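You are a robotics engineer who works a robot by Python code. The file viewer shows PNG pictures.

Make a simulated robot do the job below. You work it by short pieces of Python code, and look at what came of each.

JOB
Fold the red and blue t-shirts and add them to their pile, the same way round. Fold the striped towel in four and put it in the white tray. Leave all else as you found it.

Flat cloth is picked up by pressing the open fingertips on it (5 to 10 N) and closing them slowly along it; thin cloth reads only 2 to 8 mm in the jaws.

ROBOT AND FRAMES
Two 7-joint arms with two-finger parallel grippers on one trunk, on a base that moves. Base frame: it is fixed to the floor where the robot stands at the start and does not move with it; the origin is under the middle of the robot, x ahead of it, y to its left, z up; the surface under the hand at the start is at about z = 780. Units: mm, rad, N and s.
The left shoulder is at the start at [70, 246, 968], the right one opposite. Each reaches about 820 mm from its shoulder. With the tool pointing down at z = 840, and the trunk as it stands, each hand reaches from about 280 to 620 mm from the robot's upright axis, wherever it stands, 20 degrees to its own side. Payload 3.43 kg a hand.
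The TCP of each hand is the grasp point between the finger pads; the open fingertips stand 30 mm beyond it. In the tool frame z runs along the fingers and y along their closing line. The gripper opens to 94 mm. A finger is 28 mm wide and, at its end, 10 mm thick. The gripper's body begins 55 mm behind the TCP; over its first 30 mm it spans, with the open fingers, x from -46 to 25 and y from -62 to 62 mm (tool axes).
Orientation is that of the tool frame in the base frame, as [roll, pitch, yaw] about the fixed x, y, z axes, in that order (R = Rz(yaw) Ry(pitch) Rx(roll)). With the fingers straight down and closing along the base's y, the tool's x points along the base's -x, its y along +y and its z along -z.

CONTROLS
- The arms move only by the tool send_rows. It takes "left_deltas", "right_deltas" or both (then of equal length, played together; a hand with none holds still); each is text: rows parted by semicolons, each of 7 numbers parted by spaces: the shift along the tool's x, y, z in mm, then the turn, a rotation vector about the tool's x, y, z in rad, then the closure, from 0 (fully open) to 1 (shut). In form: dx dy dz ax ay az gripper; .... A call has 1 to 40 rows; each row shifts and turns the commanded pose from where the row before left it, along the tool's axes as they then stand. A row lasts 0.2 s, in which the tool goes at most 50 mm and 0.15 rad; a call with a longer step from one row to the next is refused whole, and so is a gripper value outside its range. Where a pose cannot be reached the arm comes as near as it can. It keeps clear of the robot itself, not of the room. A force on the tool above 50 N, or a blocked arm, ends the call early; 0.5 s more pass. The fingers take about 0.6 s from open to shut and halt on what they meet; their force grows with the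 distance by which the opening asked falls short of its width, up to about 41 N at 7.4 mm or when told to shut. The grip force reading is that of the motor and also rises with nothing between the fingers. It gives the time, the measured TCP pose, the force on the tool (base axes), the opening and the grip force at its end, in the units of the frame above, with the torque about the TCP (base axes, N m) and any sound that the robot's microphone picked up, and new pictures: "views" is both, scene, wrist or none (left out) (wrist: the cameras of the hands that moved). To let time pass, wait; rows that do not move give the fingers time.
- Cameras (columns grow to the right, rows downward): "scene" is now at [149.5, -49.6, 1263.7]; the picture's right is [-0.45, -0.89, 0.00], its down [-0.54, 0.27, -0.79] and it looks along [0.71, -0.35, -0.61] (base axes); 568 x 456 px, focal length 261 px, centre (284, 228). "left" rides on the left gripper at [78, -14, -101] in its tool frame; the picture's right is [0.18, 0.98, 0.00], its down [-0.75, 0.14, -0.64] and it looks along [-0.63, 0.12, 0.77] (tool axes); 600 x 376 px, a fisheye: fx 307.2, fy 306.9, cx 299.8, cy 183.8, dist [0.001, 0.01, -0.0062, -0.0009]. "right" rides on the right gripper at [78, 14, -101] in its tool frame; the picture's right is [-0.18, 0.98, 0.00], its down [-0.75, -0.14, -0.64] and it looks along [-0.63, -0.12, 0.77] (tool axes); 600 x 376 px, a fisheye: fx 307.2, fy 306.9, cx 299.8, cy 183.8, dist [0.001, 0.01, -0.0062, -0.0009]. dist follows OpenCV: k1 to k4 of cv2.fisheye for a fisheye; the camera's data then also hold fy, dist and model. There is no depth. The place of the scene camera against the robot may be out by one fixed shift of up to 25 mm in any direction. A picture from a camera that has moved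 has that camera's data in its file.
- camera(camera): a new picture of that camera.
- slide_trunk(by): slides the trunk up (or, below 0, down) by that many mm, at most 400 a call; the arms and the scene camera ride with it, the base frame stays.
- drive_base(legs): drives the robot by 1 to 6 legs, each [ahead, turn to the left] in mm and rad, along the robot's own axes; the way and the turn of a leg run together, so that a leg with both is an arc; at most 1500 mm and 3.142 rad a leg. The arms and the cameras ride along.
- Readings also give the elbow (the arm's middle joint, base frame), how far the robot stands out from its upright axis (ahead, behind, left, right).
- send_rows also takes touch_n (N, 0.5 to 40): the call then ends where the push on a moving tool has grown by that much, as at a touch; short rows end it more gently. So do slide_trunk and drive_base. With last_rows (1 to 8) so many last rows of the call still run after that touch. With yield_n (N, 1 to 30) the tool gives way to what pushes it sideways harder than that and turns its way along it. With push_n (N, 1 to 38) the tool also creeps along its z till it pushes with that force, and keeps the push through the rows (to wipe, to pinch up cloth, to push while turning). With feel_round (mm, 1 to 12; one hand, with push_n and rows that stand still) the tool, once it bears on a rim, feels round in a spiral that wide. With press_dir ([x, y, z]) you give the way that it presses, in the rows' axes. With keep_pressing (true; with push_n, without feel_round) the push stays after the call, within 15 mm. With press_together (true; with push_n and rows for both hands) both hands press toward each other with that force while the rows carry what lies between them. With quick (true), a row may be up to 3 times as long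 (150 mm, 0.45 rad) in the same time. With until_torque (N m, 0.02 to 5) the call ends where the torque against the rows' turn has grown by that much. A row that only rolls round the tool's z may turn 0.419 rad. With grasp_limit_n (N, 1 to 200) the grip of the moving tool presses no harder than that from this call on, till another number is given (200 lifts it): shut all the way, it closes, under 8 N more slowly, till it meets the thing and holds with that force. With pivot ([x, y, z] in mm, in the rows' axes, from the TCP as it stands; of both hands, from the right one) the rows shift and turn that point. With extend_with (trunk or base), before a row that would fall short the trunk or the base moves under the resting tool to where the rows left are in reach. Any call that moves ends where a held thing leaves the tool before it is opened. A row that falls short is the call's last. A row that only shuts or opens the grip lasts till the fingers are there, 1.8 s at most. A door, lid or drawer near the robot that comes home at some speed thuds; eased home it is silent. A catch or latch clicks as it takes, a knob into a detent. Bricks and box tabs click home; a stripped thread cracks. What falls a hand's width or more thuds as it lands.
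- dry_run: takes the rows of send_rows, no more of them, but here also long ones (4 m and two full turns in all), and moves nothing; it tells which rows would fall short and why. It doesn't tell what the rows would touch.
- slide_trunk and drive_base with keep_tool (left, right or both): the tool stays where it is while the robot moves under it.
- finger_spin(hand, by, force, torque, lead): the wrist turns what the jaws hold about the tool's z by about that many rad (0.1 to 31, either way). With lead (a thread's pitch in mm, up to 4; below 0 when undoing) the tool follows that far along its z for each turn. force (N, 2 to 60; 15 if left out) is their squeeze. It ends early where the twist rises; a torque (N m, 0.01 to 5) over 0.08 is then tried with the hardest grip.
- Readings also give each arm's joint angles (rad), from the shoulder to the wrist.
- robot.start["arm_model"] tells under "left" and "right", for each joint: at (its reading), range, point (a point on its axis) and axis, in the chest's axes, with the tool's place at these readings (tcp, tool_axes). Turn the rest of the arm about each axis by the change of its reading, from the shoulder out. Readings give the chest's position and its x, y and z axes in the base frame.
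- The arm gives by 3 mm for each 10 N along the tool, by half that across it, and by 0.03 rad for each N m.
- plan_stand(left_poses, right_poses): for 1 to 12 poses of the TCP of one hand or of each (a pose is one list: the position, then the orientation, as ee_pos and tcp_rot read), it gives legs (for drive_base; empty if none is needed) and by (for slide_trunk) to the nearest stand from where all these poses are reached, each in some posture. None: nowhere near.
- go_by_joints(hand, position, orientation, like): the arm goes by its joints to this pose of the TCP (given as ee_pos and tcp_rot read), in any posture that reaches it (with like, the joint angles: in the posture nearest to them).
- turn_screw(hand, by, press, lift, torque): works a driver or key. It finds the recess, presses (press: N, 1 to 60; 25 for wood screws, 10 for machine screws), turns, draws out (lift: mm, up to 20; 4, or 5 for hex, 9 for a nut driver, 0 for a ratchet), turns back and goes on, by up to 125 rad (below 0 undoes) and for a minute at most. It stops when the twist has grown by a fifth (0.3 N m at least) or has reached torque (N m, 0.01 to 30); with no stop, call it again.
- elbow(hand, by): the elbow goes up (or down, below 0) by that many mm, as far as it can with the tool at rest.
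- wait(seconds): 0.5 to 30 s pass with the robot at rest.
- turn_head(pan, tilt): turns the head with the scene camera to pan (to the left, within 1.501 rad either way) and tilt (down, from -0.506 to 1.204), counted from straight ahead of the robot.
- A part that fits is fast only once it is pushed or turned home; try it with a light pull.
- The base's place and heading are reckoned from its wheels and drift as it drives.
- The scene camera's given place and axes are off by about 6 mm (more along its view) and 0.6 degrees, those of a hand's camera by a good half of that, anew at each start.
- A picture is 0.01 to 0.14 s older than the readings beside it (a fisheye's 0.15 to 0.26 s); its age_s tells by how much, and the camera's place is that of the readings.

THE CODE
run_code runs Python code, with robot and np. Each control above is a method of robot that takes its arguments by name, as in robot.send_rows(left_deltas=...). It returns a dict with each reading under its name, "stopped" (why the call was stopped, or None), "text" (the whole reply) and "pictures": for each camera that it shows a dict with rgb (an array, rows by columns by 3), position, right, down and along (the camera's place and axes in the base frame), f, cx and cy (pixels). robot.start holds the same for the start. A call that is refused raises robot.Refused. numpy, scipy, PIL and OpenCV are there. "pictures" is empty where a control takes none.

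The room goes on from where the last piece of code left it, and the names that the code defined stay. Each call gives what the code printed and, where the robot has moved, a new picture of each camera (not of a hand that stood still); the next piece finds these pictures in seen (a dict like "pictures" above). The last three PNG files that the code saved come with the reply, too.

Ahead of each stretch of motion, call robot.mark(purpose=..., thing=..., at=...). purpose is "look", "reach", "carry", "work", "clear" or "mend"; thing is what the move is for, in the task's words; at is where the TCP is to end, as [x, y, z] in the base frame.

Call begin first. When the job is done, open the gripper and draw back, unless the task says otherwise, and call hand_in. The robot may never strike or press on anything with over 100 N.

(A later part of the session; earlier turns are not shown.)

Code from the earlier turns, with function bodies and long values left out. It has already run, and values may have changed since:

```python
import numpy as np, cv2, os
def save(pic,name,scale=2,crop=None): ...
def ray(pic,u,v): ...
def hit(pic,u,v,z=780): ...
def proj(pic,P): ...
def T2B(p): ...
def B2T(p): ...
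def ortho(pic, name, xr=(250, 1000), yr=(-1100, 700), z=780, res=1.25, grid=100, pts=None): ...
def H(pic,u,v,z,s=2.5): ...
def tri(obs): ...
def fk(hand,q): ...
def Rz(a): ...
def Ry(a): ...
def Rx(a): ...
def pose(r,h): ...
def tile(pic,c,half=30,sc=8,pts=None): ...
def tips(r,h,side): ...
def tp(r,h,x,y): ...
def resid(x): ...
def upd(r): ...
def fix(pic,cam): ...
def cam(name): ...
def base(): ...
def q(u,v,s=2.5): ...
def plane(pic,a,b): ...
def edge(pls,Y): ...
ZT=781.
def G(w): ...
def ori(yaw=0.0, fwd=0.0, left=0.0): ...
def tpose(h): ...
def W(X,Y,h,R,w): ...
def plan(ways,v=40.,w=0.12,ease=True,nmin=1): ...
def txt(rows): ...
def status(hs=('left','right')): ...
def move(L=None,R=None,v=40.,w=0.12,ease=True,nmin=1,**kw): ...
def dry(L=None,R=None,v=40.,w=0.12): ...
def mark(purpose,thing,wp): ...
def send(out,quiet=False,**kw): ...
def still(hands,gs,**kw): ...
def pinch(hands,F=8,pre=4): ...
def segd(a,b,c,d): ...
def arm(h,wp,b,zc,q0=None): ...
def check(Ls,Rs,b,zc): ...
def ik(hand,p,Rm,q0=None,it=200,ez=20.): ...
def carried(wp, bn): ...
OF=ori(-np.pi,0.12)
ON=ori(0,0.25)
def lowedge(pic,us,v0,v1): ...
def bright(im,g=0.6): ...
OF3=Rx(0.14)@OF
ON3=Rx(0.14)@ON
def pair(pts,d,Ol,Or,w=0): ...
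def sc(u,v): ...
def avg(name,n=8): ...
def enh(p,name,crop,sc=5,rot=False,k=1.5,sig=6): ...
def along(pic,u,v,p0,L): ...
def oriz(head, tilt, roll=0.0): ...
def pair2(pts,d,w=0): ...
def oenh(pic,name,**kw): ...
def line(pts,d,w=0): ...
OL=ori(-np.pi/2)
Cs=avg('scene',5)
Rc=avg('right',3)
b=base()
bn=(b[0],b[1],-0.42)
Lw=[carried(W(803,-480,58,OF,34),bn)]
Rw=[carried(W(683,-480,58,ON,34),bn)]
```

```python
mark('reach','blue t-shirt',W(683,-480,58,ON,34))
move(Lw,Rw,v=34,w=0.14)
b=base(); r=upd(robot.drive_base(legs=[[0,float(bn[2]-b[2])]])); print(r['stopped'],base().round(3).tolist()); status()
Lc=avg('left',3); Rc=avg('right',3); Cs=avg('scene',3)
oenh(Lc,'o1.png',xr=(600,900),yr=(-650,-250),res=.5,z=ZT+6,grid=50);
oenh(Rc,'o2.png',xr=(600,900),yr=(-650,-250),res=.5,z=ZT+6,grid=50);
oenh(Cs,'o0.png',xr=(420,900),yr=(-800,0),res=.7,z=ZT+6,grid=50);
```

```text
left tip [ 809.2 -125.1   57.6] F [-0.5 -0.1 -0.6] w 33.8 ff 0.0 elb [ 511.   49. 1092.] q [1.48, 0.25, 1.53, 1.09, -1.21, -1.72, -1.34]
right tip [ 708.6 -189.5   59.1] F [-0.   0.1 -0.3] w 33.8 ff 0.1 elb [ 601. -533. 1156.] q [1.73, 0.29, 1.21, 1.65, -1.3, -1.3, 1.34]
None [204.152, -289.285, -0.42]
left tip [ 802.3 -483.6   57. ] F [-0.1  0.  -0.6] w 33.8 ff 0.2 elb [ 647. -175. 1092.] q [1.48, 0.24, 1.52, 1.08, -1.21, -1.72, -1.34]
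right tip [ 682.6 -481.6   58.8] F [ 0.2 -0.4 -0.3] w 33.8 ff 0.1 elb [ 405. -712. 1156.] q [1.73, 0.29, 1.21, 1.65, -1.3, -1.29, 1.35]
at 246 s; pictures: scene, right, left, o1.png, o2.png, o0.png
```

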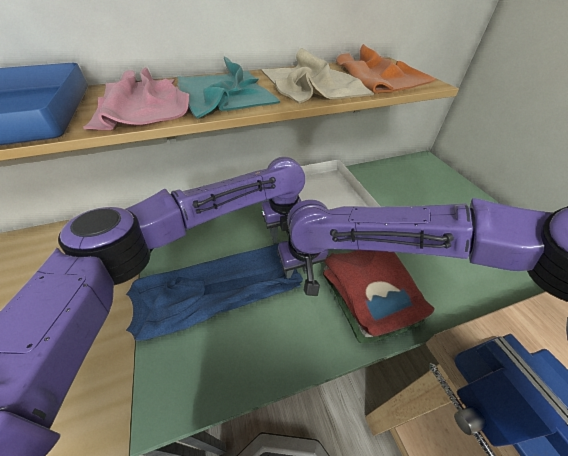

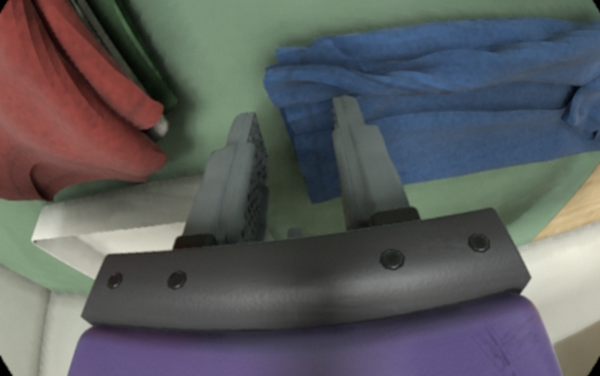

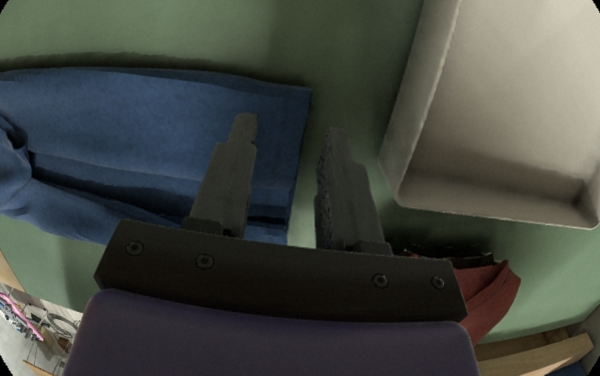

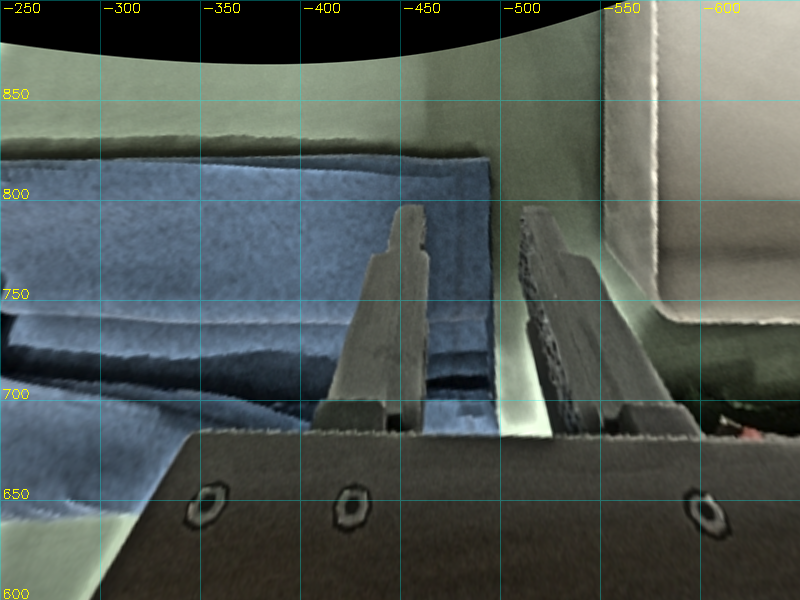

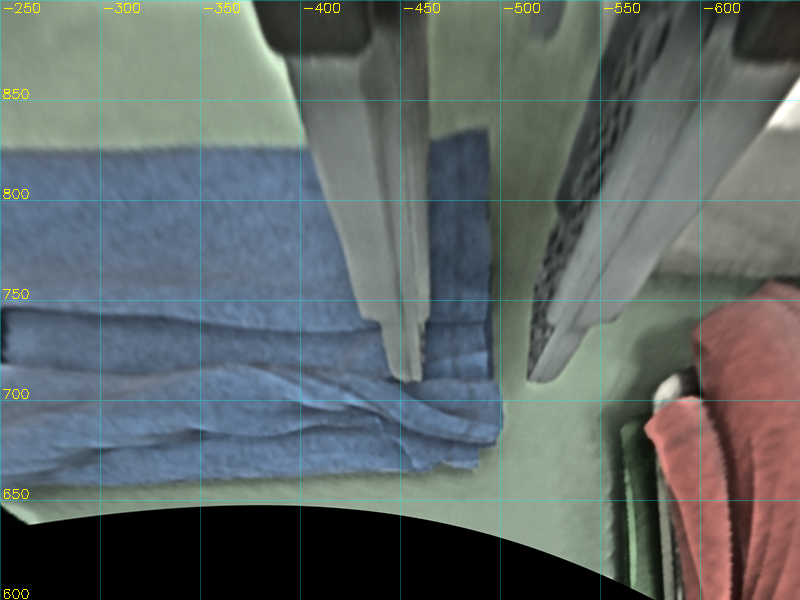

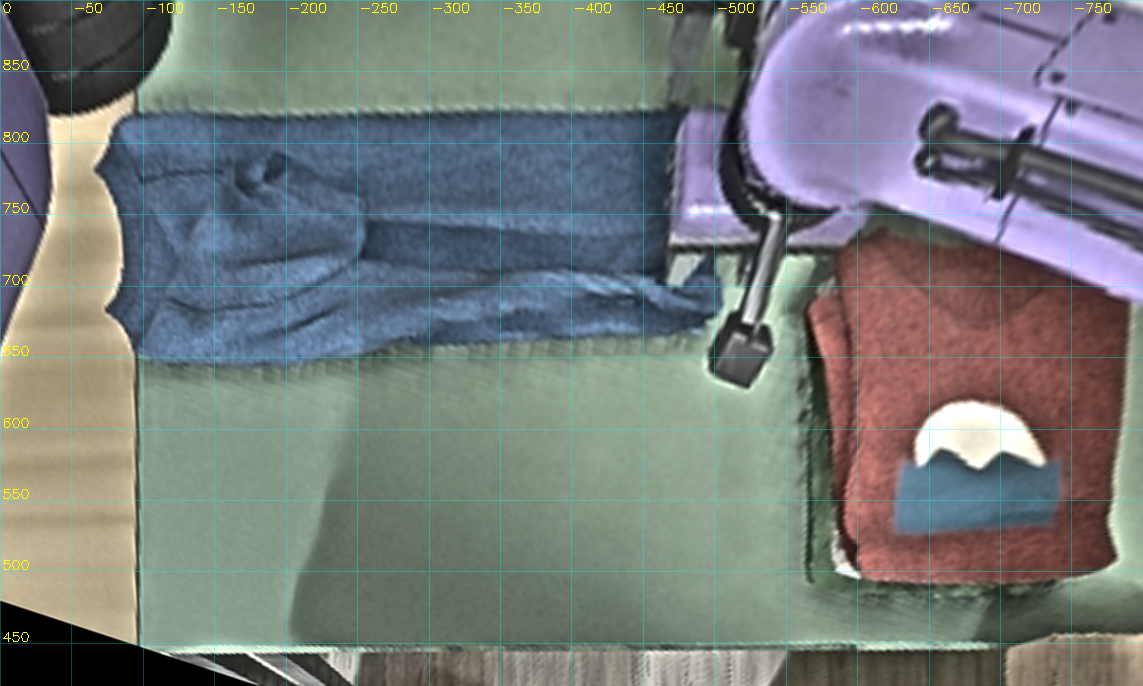

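```python
Lw=[W(803,-475,12,OF,36)]; Rw=[W(685,-475,16,ON,36)]
mark('reach','blue t-shirt',Rw[-1])
move(Lw,Rw,v=18,ease=False,quiet=True)
r=pinch(['left','right'],pre=6,F=9)
Lc=cam('left');Rc=cam('right')
save(bright(np.hstack([Lc['rgb'][40:220,180:420],Rc['rgb'][40:220,180:420]])),'t.png',3)
```

```text
left tip [ 803.6 -474.3    4.9] F [-0.6  1.5  9. ] w 6.9 ff 11.0 elb [ 644. -177. 1072.] q [1.42, 0.23, 1.46, 1.04, -1.28, -1.6, -1.4]
right tip [ 687.7 -473.9    6. ] F [-0.4  0.4  8.9] w 5.8 ff 8.5 elb [ 417. -696. 1128.] q [1.64, 0.22, 1.15, 1.56, -1.39, -1.19, 1.33]
at 256 s; pictures: scene, right, left, t.png
```

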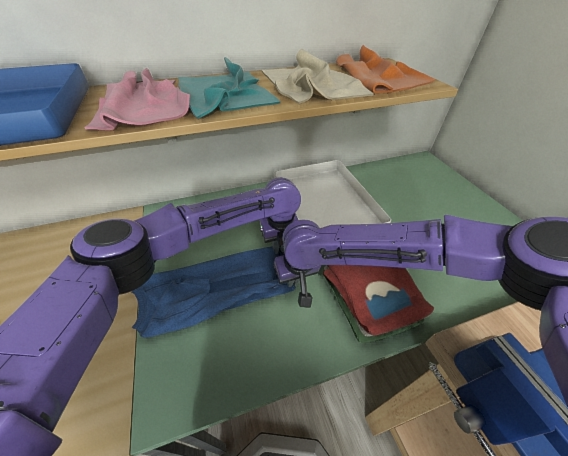

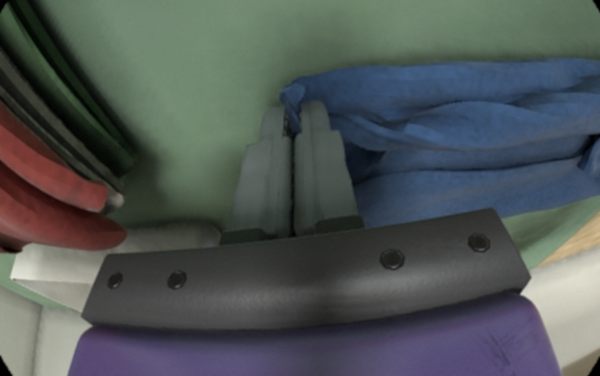

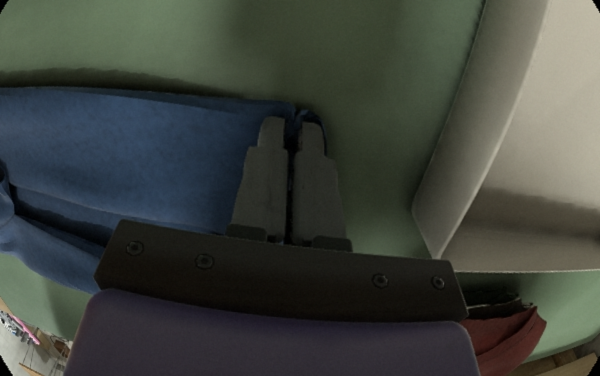

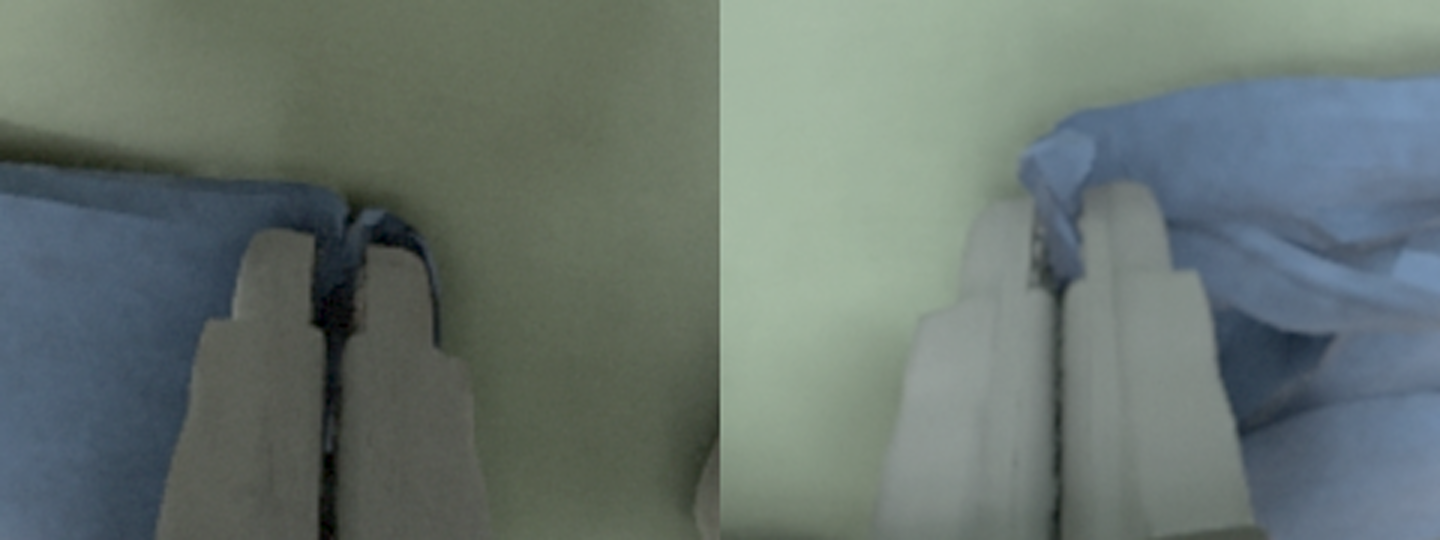

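```python
Lw=[W(803,-470,65,OF,0),W(801,-505,120,OF,0),W(798,-565,142,Rx(-0.15)@OF,0)]; Rw=[(p-[122,0,0],ON,g) for p,_,g in Lw]
dry(Lw,Rw,v=24)
mark('work','blue t-shirt',Rw[-1])
r=move(Lw,Rw,v=24)
Cs=avg('scene',3); oenh(Cs,'o0.png',xr=(560,950),yr=(-600,-100),res=.5,z=ZT+6,grid=50);
```

```text
10 every row is in reach
left tip [ 799.2 -564.5  137.5] F [-0.4 -0.2 -0.4] w 6.4 ff 8.2 elb [ 627. -228. 1128.] q [1.6, 0.04, 1.57, 0.83, -1.09, -1.68, -1.42]
right tip [ 678.4 -565.8  136.7] F [ 0.1 -0.  -0.6] w 5.3 ff 6.6 elb [ 355. -757. 1189.] q [1.87, 0.52, 1.25, 1.7, -1.1, -1.41, 1.15]
at 258 s; pictures: scene, right, left, o0.png
```

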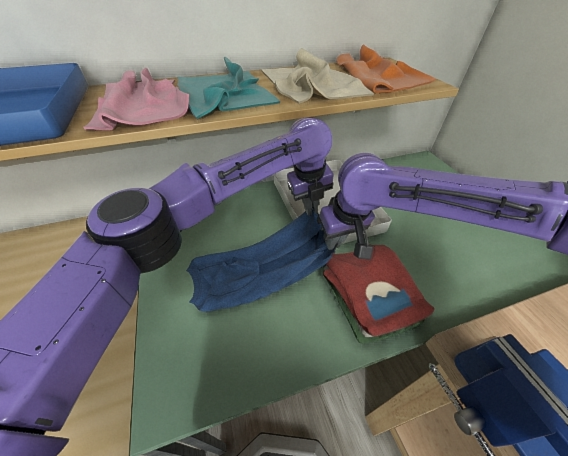

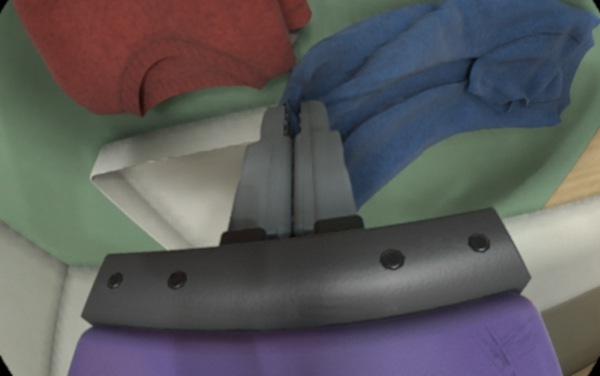

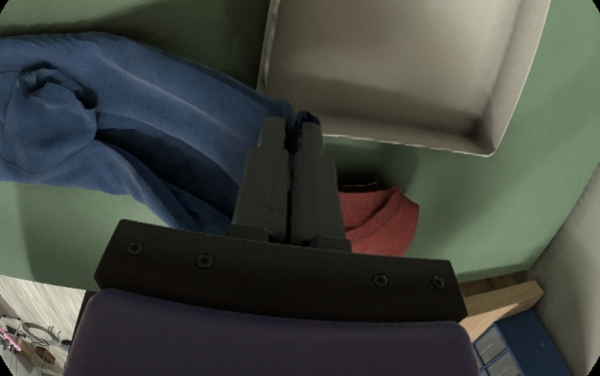

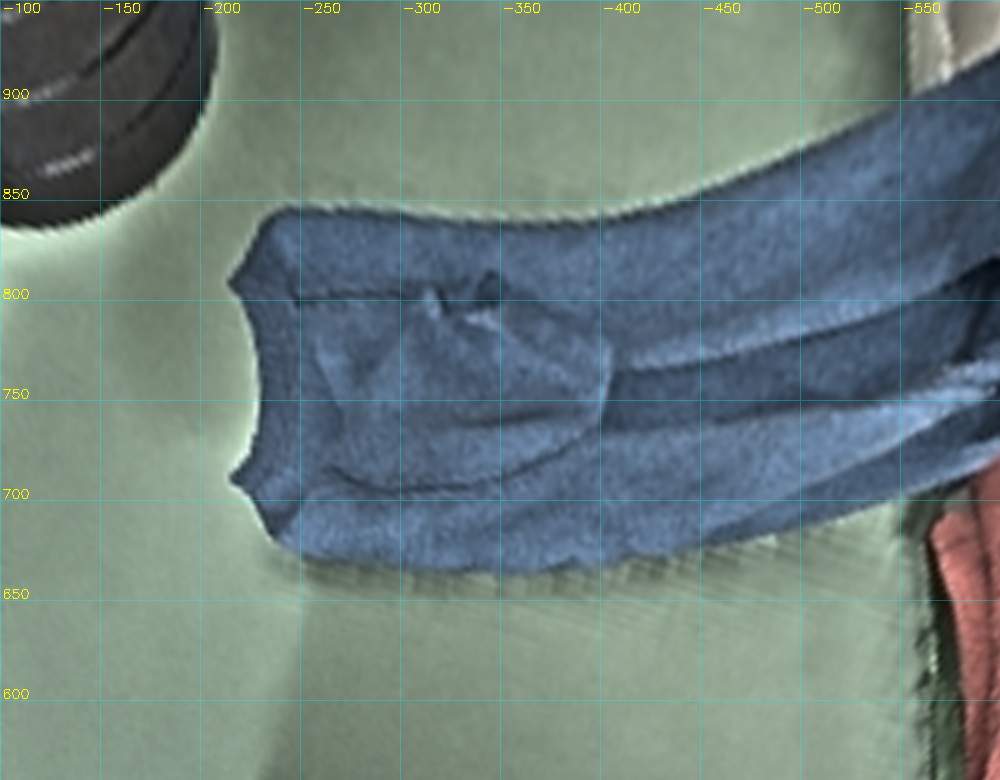

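```python
Lw=[W(802,-460,140,OF,0),W(807,-362,105,OF,0),W(816,-296,48,OF,0),W(819,-269,20,OF,0)]; Rw=[(p-[122,0,-1],ON,g) for p,_,g in Lw]
dry(Lw,Rw,v=26)
mark('work','blue t-shirt',Rw[-1])
r=move(Lw,Rw,v=26)
Lc=avg('left',2); Rc=avg('right',2)
oenh(Lc,'o1.png',xr=(600,900),yr=(-550,-150),res=.5,z=ZT+10,grid=50);
oenh(Rc,'o2.png',xr=(600,900),yr=(-550,-150),res=.5,z=ZT+10,grid=50);
```

```text
15 every row is in reach
left tip [ 817.8 -269.9   20.4] F [-0.5 -0.7  0.9] w 6.7 ff 8.6 elb [ 634.   19. 1089.] q [1.43, 0.92, 1.47, 1.65, -1.32, -1.58, -1.48]
right tip [ 697.6 -269.2   20.5] F [ 0.2 -0.4  0.3] w 5.3 ff 6.4 elb [ 458. -527. 1126.] q [1.64, -0.39, 1.16, 1.13, -1.2, -1.29, 1.49]
at 262 s; pictures: scene, right, left, o1.png, o2.png
```

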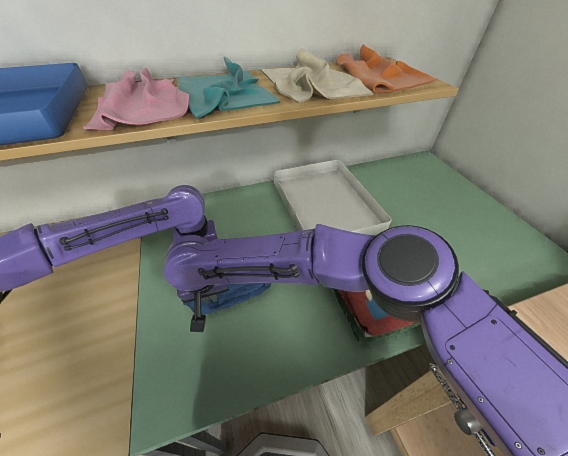

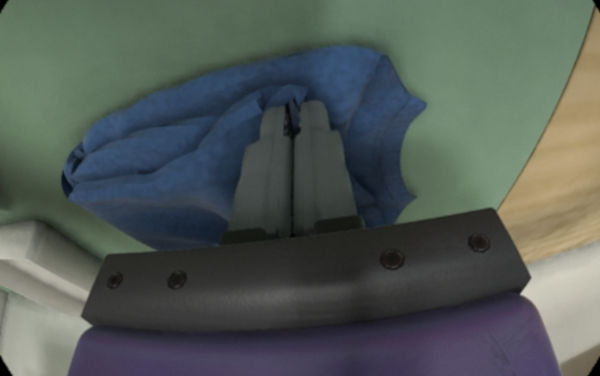

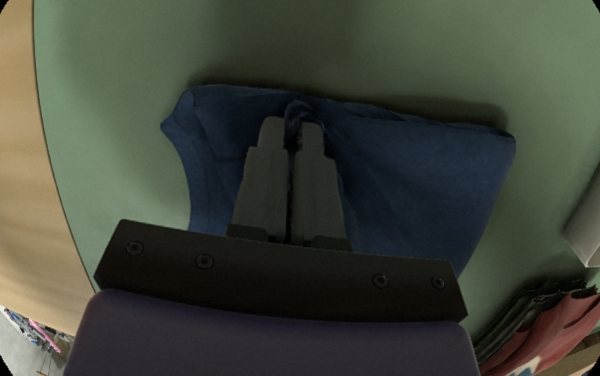

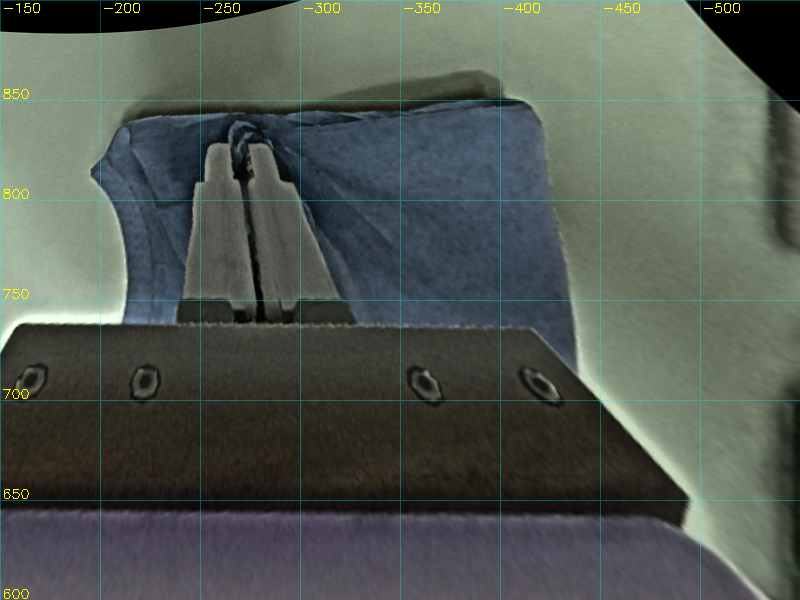

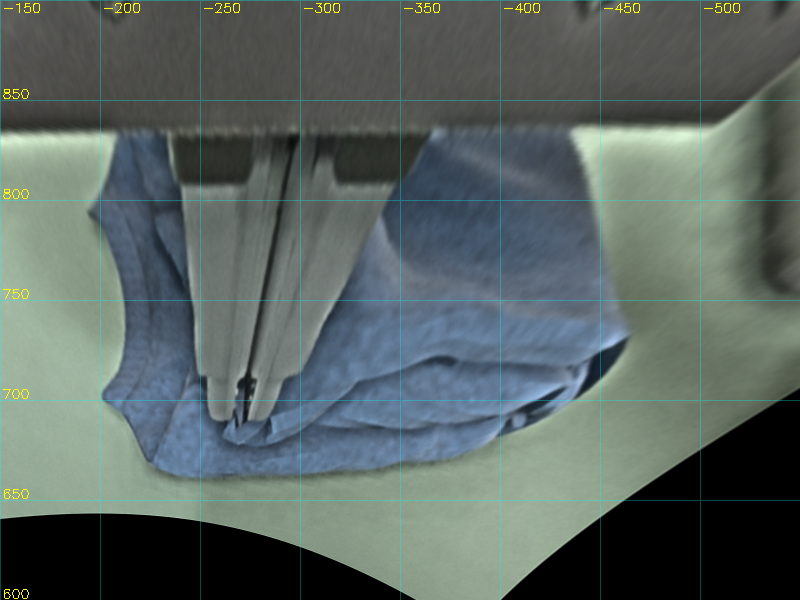

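```python
mark('clear','blue t-shirt',W(697,-260,60,ON,24))
still(['left','right'],[G(20)],quiet=True)
Lw=[W(819,-258,42,OF,24),W(819,-275,70,OF,28),W(819,-370,68,OF3,36),W(820,-408,45,OF3,38)]
Rw=[W(697,-258,43,ON,24),W(697,-275,71,ON,28),W(699,-380,70,ON3,36),W(700,-420,48,ON3,38)]
dry(Lw,Rw,v=26)
mark('reach','blue t-shirt',Rw[-1])
r=move(Lw,Rw,v=26)
Lc=avg('left',3); Rc=avg('right',3); Cs=avg('scene',3)
oenh(Lc,'o1.png',xr=(600,900),yr=(-550,-150),res=.5,z=ZT+14,grid=50);
oenh(Rc,'o2.png',xr=(600,900),yr=(-550,-150),res=.5,z=ZT+14,grid=50);
enh(Rc,'t.png',(220,10,600,260),3.5,k=1.2)
```

```text
11 every row is in reach
left tip [ 820.4 -408.5   44.3] F [-0.4  0.2 -0.4] w 36.8 ff 0.0 elb [ 656. -137. 1098.] q [1.51, 0.37, 1.44, 1.18, -1.16, -1.8, -1.33]
right tip [ 701.2 -420.1   47.2] F [ 0.1 -0.3 -0.3] w 38.4 ff 0.0 elb [ 425. -682. 1139.] q [1.67, 0.17, 1.23, 1.52, -1.26, -1.17, 1.29]
at 265 s; pictures: scene, right, left, o1.png, o2.png, t.png
```

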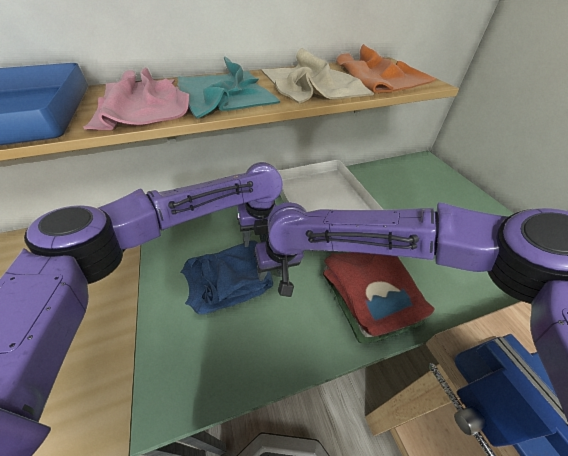

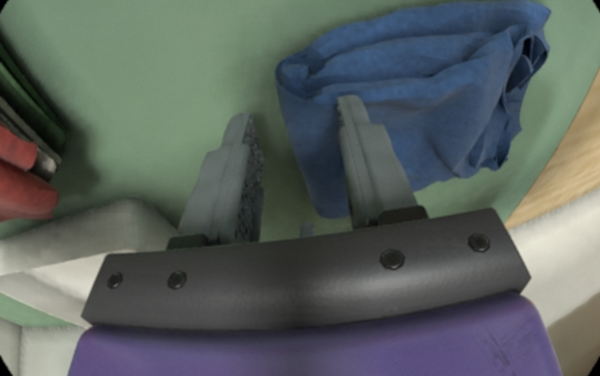

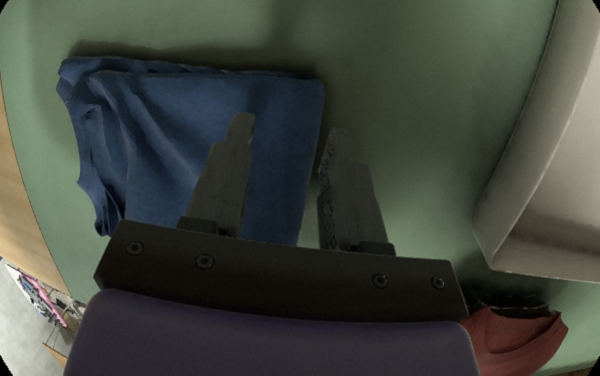

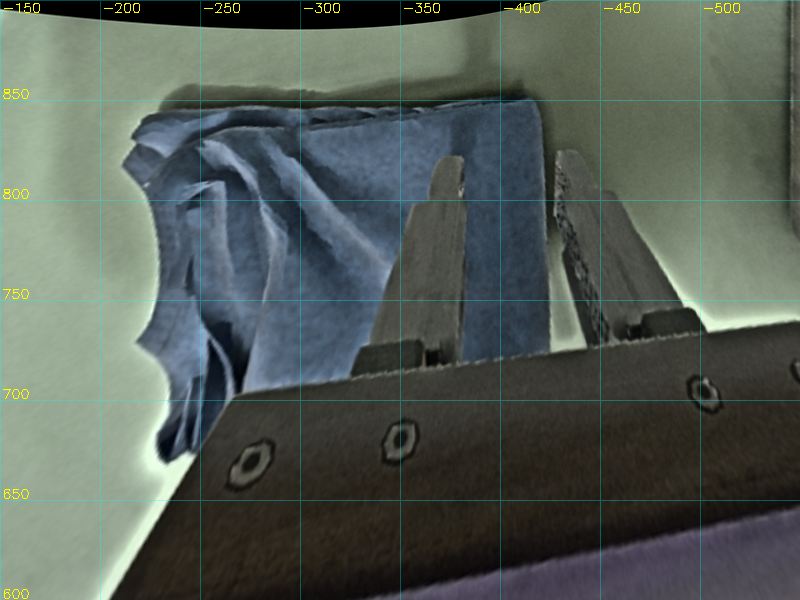

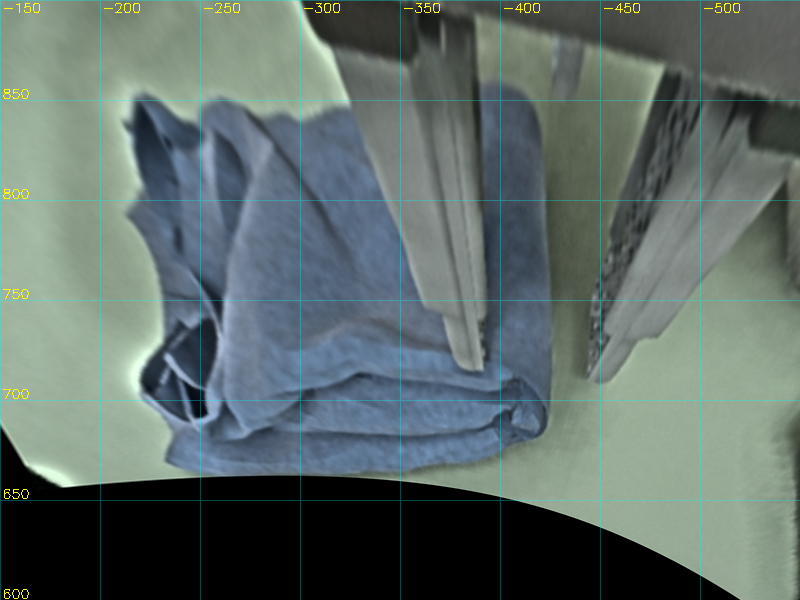

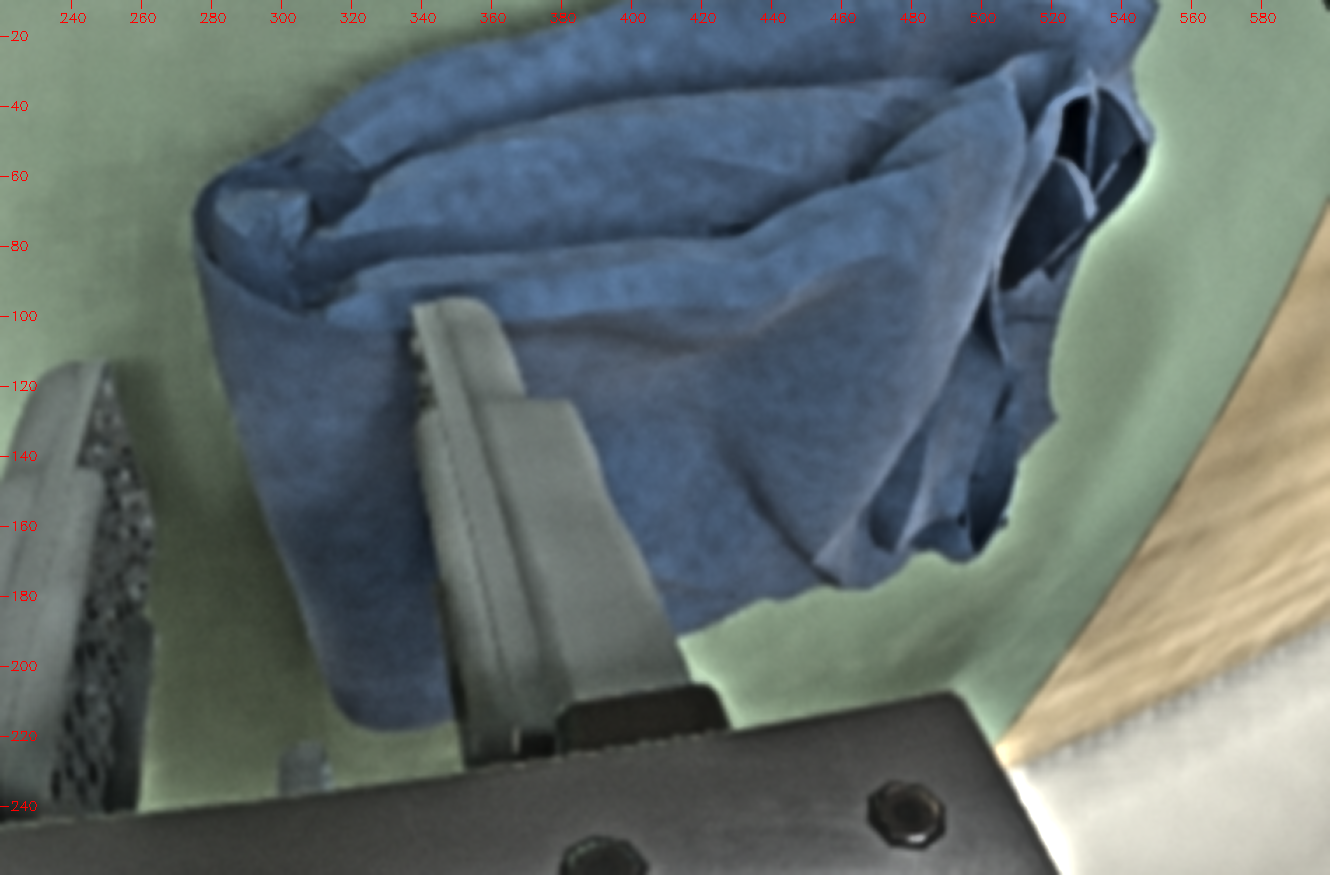

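```python
Lw=[W(826,-405,16,OF3,37)]; Rw=[W(704,-409,21,ON3,39)]
mark('reach','blue t-shirt',Rw[-1])
move([W(826,-405,36,OF3,37)]+Lw,[W(703,-409,42,ON3,39)]+Rw,v=12,ease=False)
r=pinch(['left','right'],pre=7,F=9)
Lc=cam('left');Rc=cam('right')
save(bright(np.hstack([Lc['rgb'][20:240,160:420],Rc['rgb'][20:240,180:440]])),'t.png',2.8)
Cs=avg('scene',3); ortho(Cs,'o0.png',xr=(450,850),yr=(-900,-500),res=.5,z=ZT+56,grid=50);
```

```text
left tip [ 826.1 -405.    16.7] F [ 0.1  0.3 -0.5] w 36.8 ff 0.0 elb [ 653. -141. 1082.] q [1.45, 0.36, 1.44, 1.13, -1.23, -1.75, -1.39]
right tip [ 703.4 -408.4   21.4] F [ 0.7 -0.3 -0.5] w 38.4 ff 0.1 elb [ 432. -668. 1127.] q [1.63, 0.11, 1.2, 1.47, -1.3, -1.12, 1.3]
left tip [ 826.2 -403.3    7.4] F [-0.1 -1.3  8.8] w 6.9 ff 34.8 elb [ 652. -144. 1079.] q [1.44, 0.35, 1.42, 1.11, -1.23, -1.73, -1.4]
right tip [ 707.1 -405.9    8. ] F [-0.7 -0.6  9.1] w 9.0 ff 38.5 elb [ 435. -662. 1119.] q [1.61, 0.09, 1.18, 1.42, -1.31, -1.08, 1.27]
at 271 s; pictures: scene, right, left, t.png, o0.png
```

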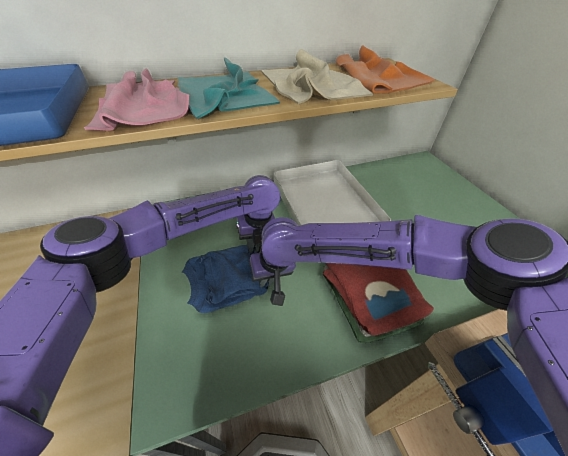

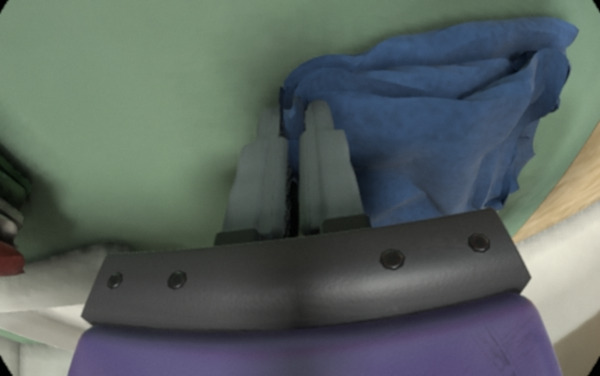

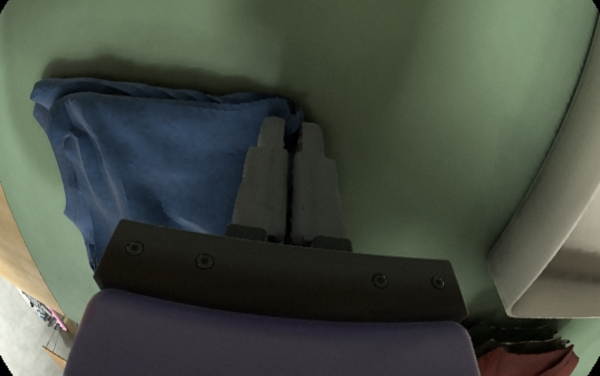

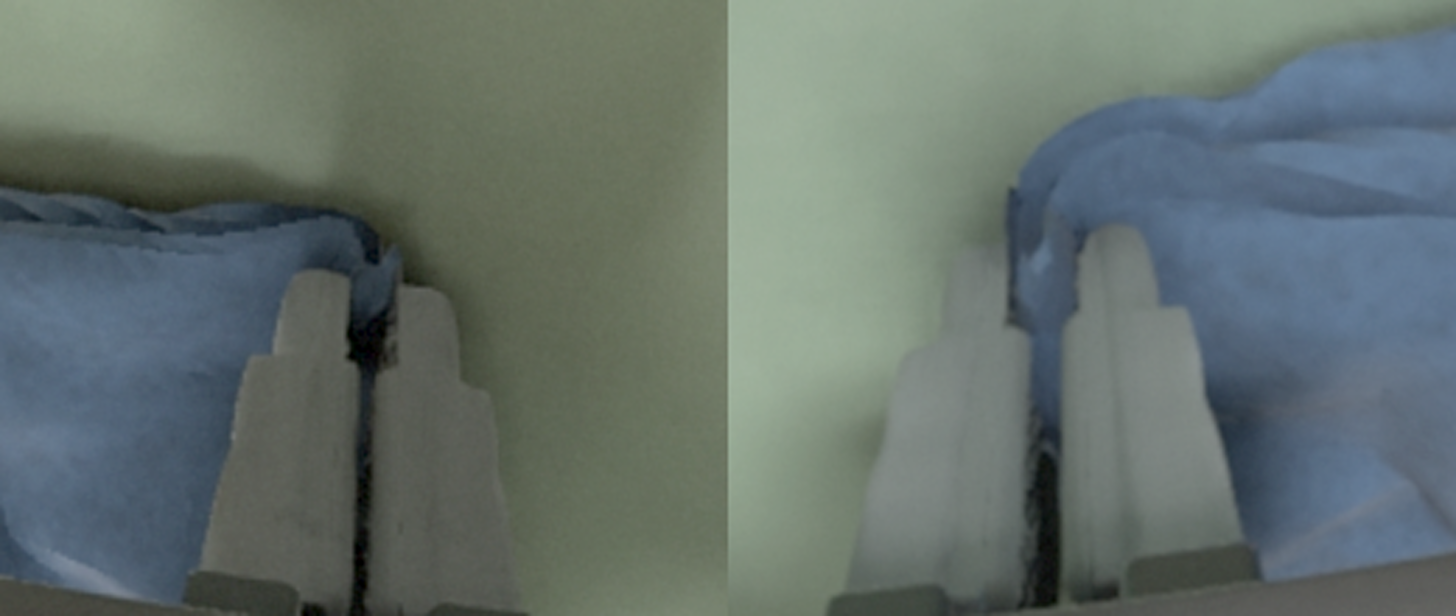

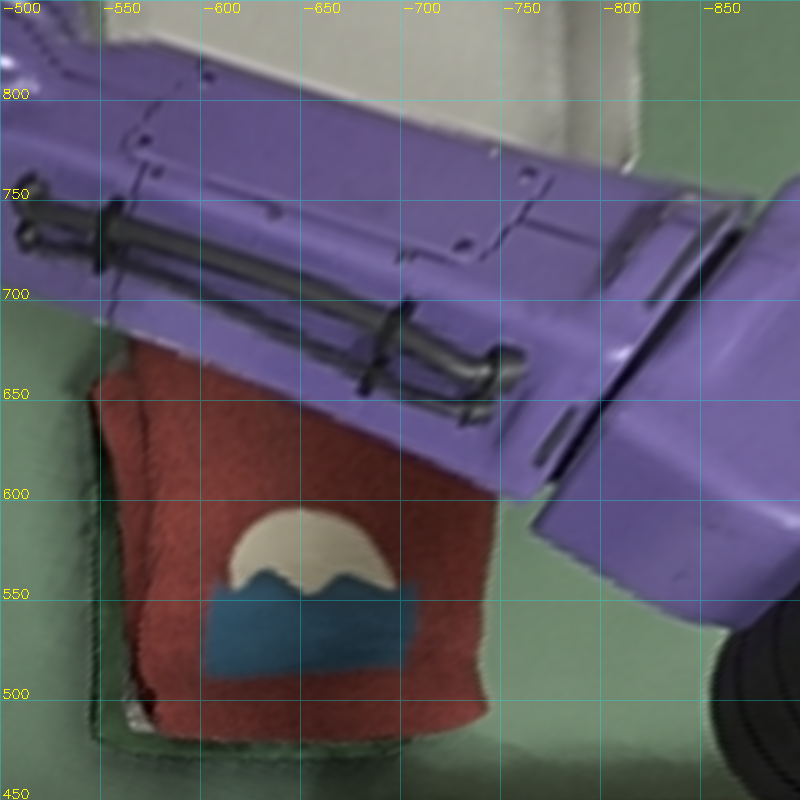

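```python
Lw,Rw=pair([(742,-382,112,0.08,0.05),(678,-405,210,0.45,0),(655,-520,305,1.0,-0.1),(700,-650,315,np.pi/2,-0.3)],121,OF,ON)
dry(Lw,Rw,v=26,w=0.1)
mark('carry','blue t-shirt',Rw[-1])
r=move(Lw,Rw,v=26,w=0.1)
Cs=avg('scene',3); Lc=avg('left',2); Rc=avg('right',2)
enh(Cs,'s.png',(270,120,470,370),4.5,k=0.6); enh(Lc,'t.png',(60,0,380,250),4,k=0.6)
```

```text
24 every row is in reach
left tip [ 701.2 -588.9  309.3] F [-0.4 -0.1 -0.5] w 6.2 ff 32.8 elb [ 529. -302. 1247.] q [2.12, -0.35, 1.13, 0.62, -0.37, -2.1, 0.42]
right tip [ 703.1 -708.6  311.1] F [-0.1  0.  -1.6] w 8.5 ff 36.6 elb [ 329. -782. 1174.] q [1.76, 0.64, 1.8, 1.2, -0.71, -1.98, -0.75]
at 279 s; pictures: scene, right, left, s.png, t.png
```

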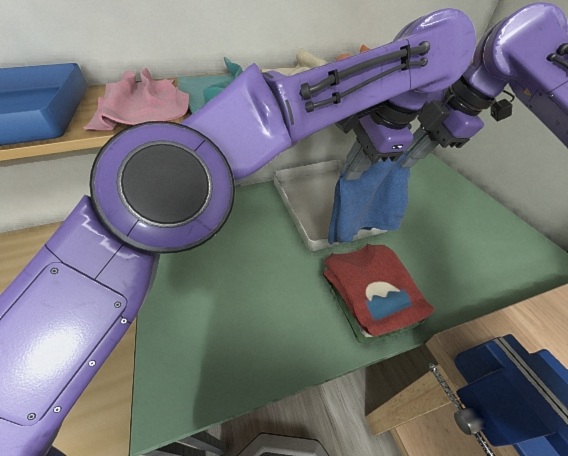

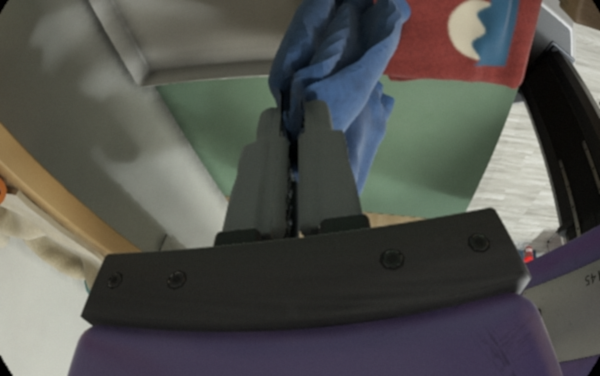

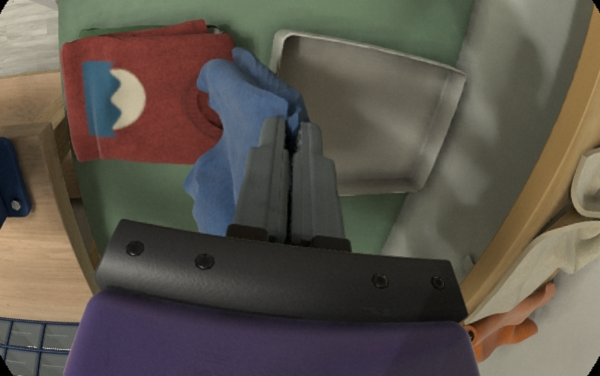

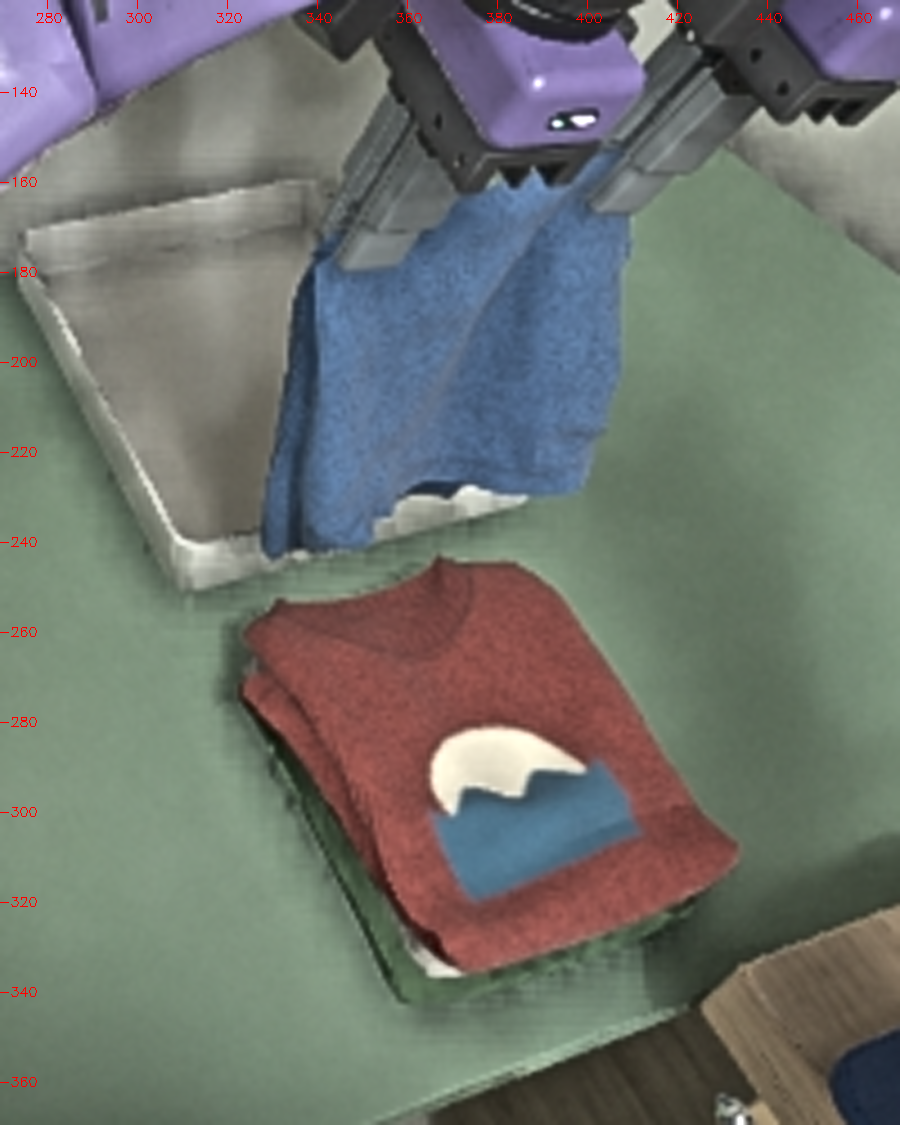

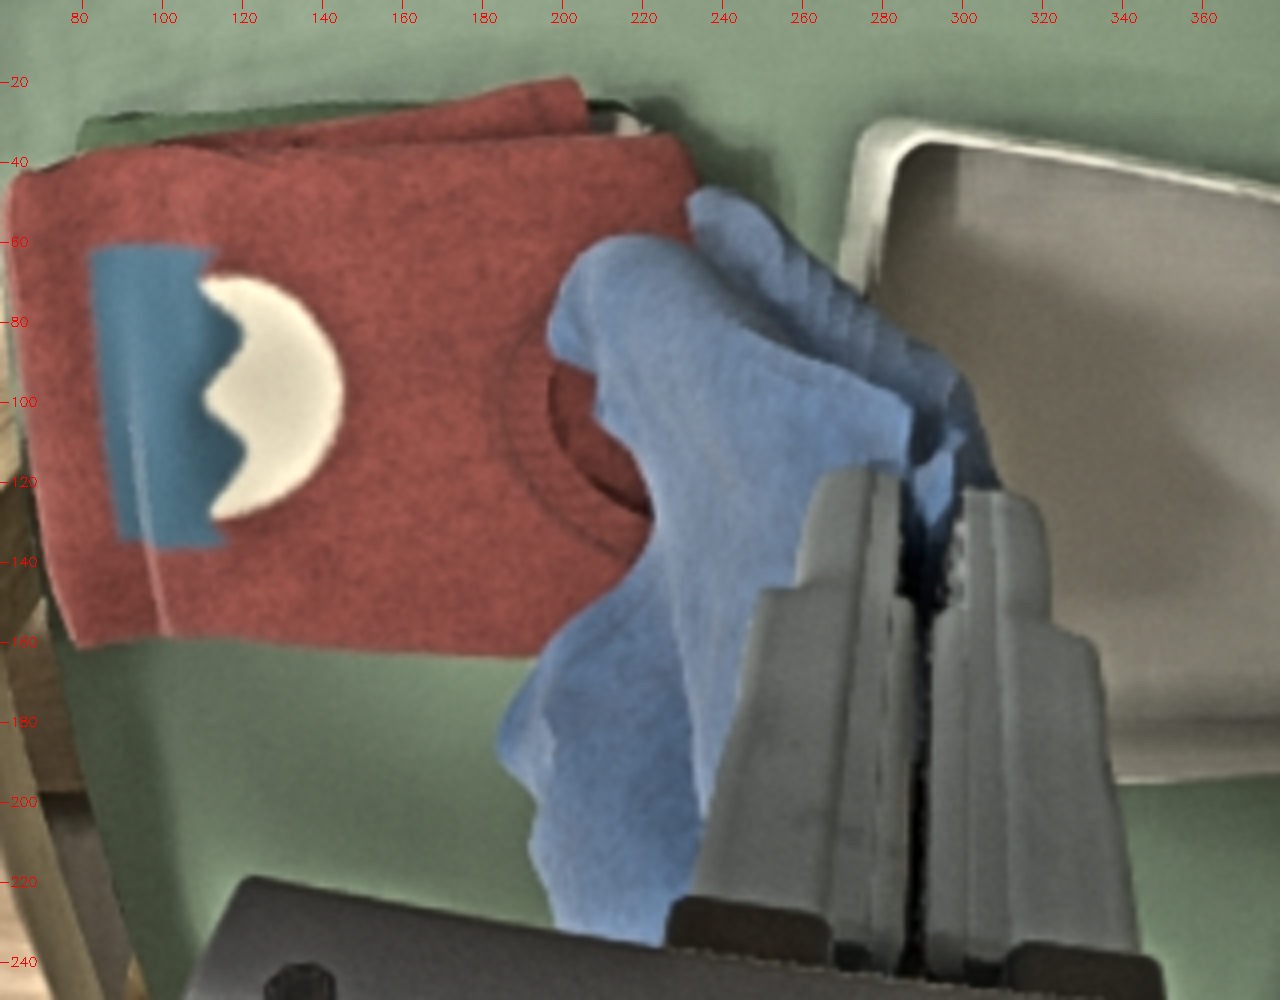

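```python
print('hem L',tri([(Cs,350,241),(Lc,198,82)]),'shoulder L',tri([(Cs,330,243),(Lc,233,48)]),'hem R',tri([(Cs,398,229),(Lc,185,185)]))
print('print',tri([(Cs,375.5,319.5),(Lc,81.5,62)]),tri([(Cs,412,304.5),(Lc,90,135)]),'far left',tri([(Cs,323.5,260),(Lc,229,34)]),'near right',tri([(Cs,433.5,309),(Lc,79,161)]),'near left',tri([(Cs,372,335.5),(Lc,63,44)]))
Lw,Rw=pair([(730,-650,280,np.pi/2,-0.38),(724,-650,222,np.pi/2,-0.38),(676,-651,203,np.pi/2,-0.35),(592,-652,146,np.pi/2,-0.3)],121,OF,ON)
dry(Lw,Rw,v=20)
```

```text
hem L (array([ 659. , -601. ,  935.5]), [0.018780739116014054, 0.01878073911601947]) shoulder L (array([ 693.5, -572.6,  900.1]), [0.3756763187573185, 0.3756763187574024]) hem R (array([ 646.7, -710.6,  950.2]), [2.41686542621606, 2.4168654262160847])
print (array([ 510.7, -599.9,  842.8]), [2.1242442167908604, 2.1242442167907902]) (array([ 514.5, -696.3,  845. ]), [0.6941020968195734, 0.6941020968195498]) far left (array([ 695.7, -565.4,  832. ]), [0.055974997080976294, 0.0559749970811033]) near right (array([ 490.9, -735. ,  844.6]), [0.5401715786332117, 0.5401715786330733]) near left (array([ 484.3, -576.1,  839.2]), [2.345601412602221, 2.345601412602261])
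15 every row is in reach
at 280 s; pictures: scene
```

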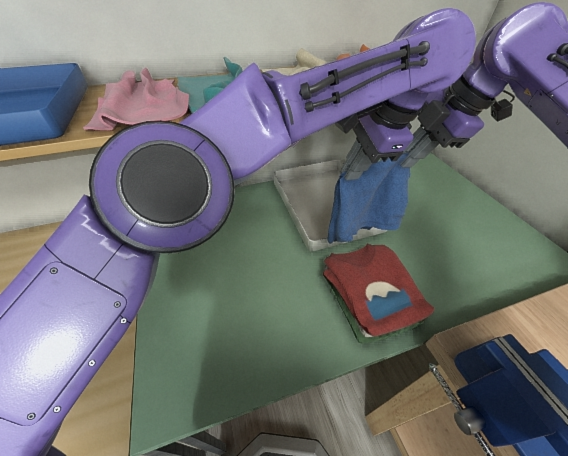

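```python
Lw,Rw=pair([(730,-650,275,np.pi/2,-0.38),(725,-650,215,np.pi/2,-0.38),(676,-651,198,np.pi/2,-0.35),(600,-652,152,np.pi/2,-0.3)],121,OF,ON)
mark('carry','blue t-shirt',W(513,-714,80,Rw[-1][1],0))
r=move(Lw,Rw,v=20)
```

```text
left tip [ 601.3 -592.8  152. ] F [-0.3 -0.7  0. ] w 6.2 ff 32.6 elb [ 541. -297. 1240.] q [2.09, -0.31, 1.06, 1.2, -0.62, -1.64, 0.68]
right tip [ 600.3 -712.6  152.4] F [ 0.7  0.7 -1.3] w 8.5 ff 36.0 elb [ 209. -833. 1102.] q [1.41, 1.11, 1.81, 1.82, -0.99, -1.58, -0.87]
at 284 s; pictures: scene, right, left
```

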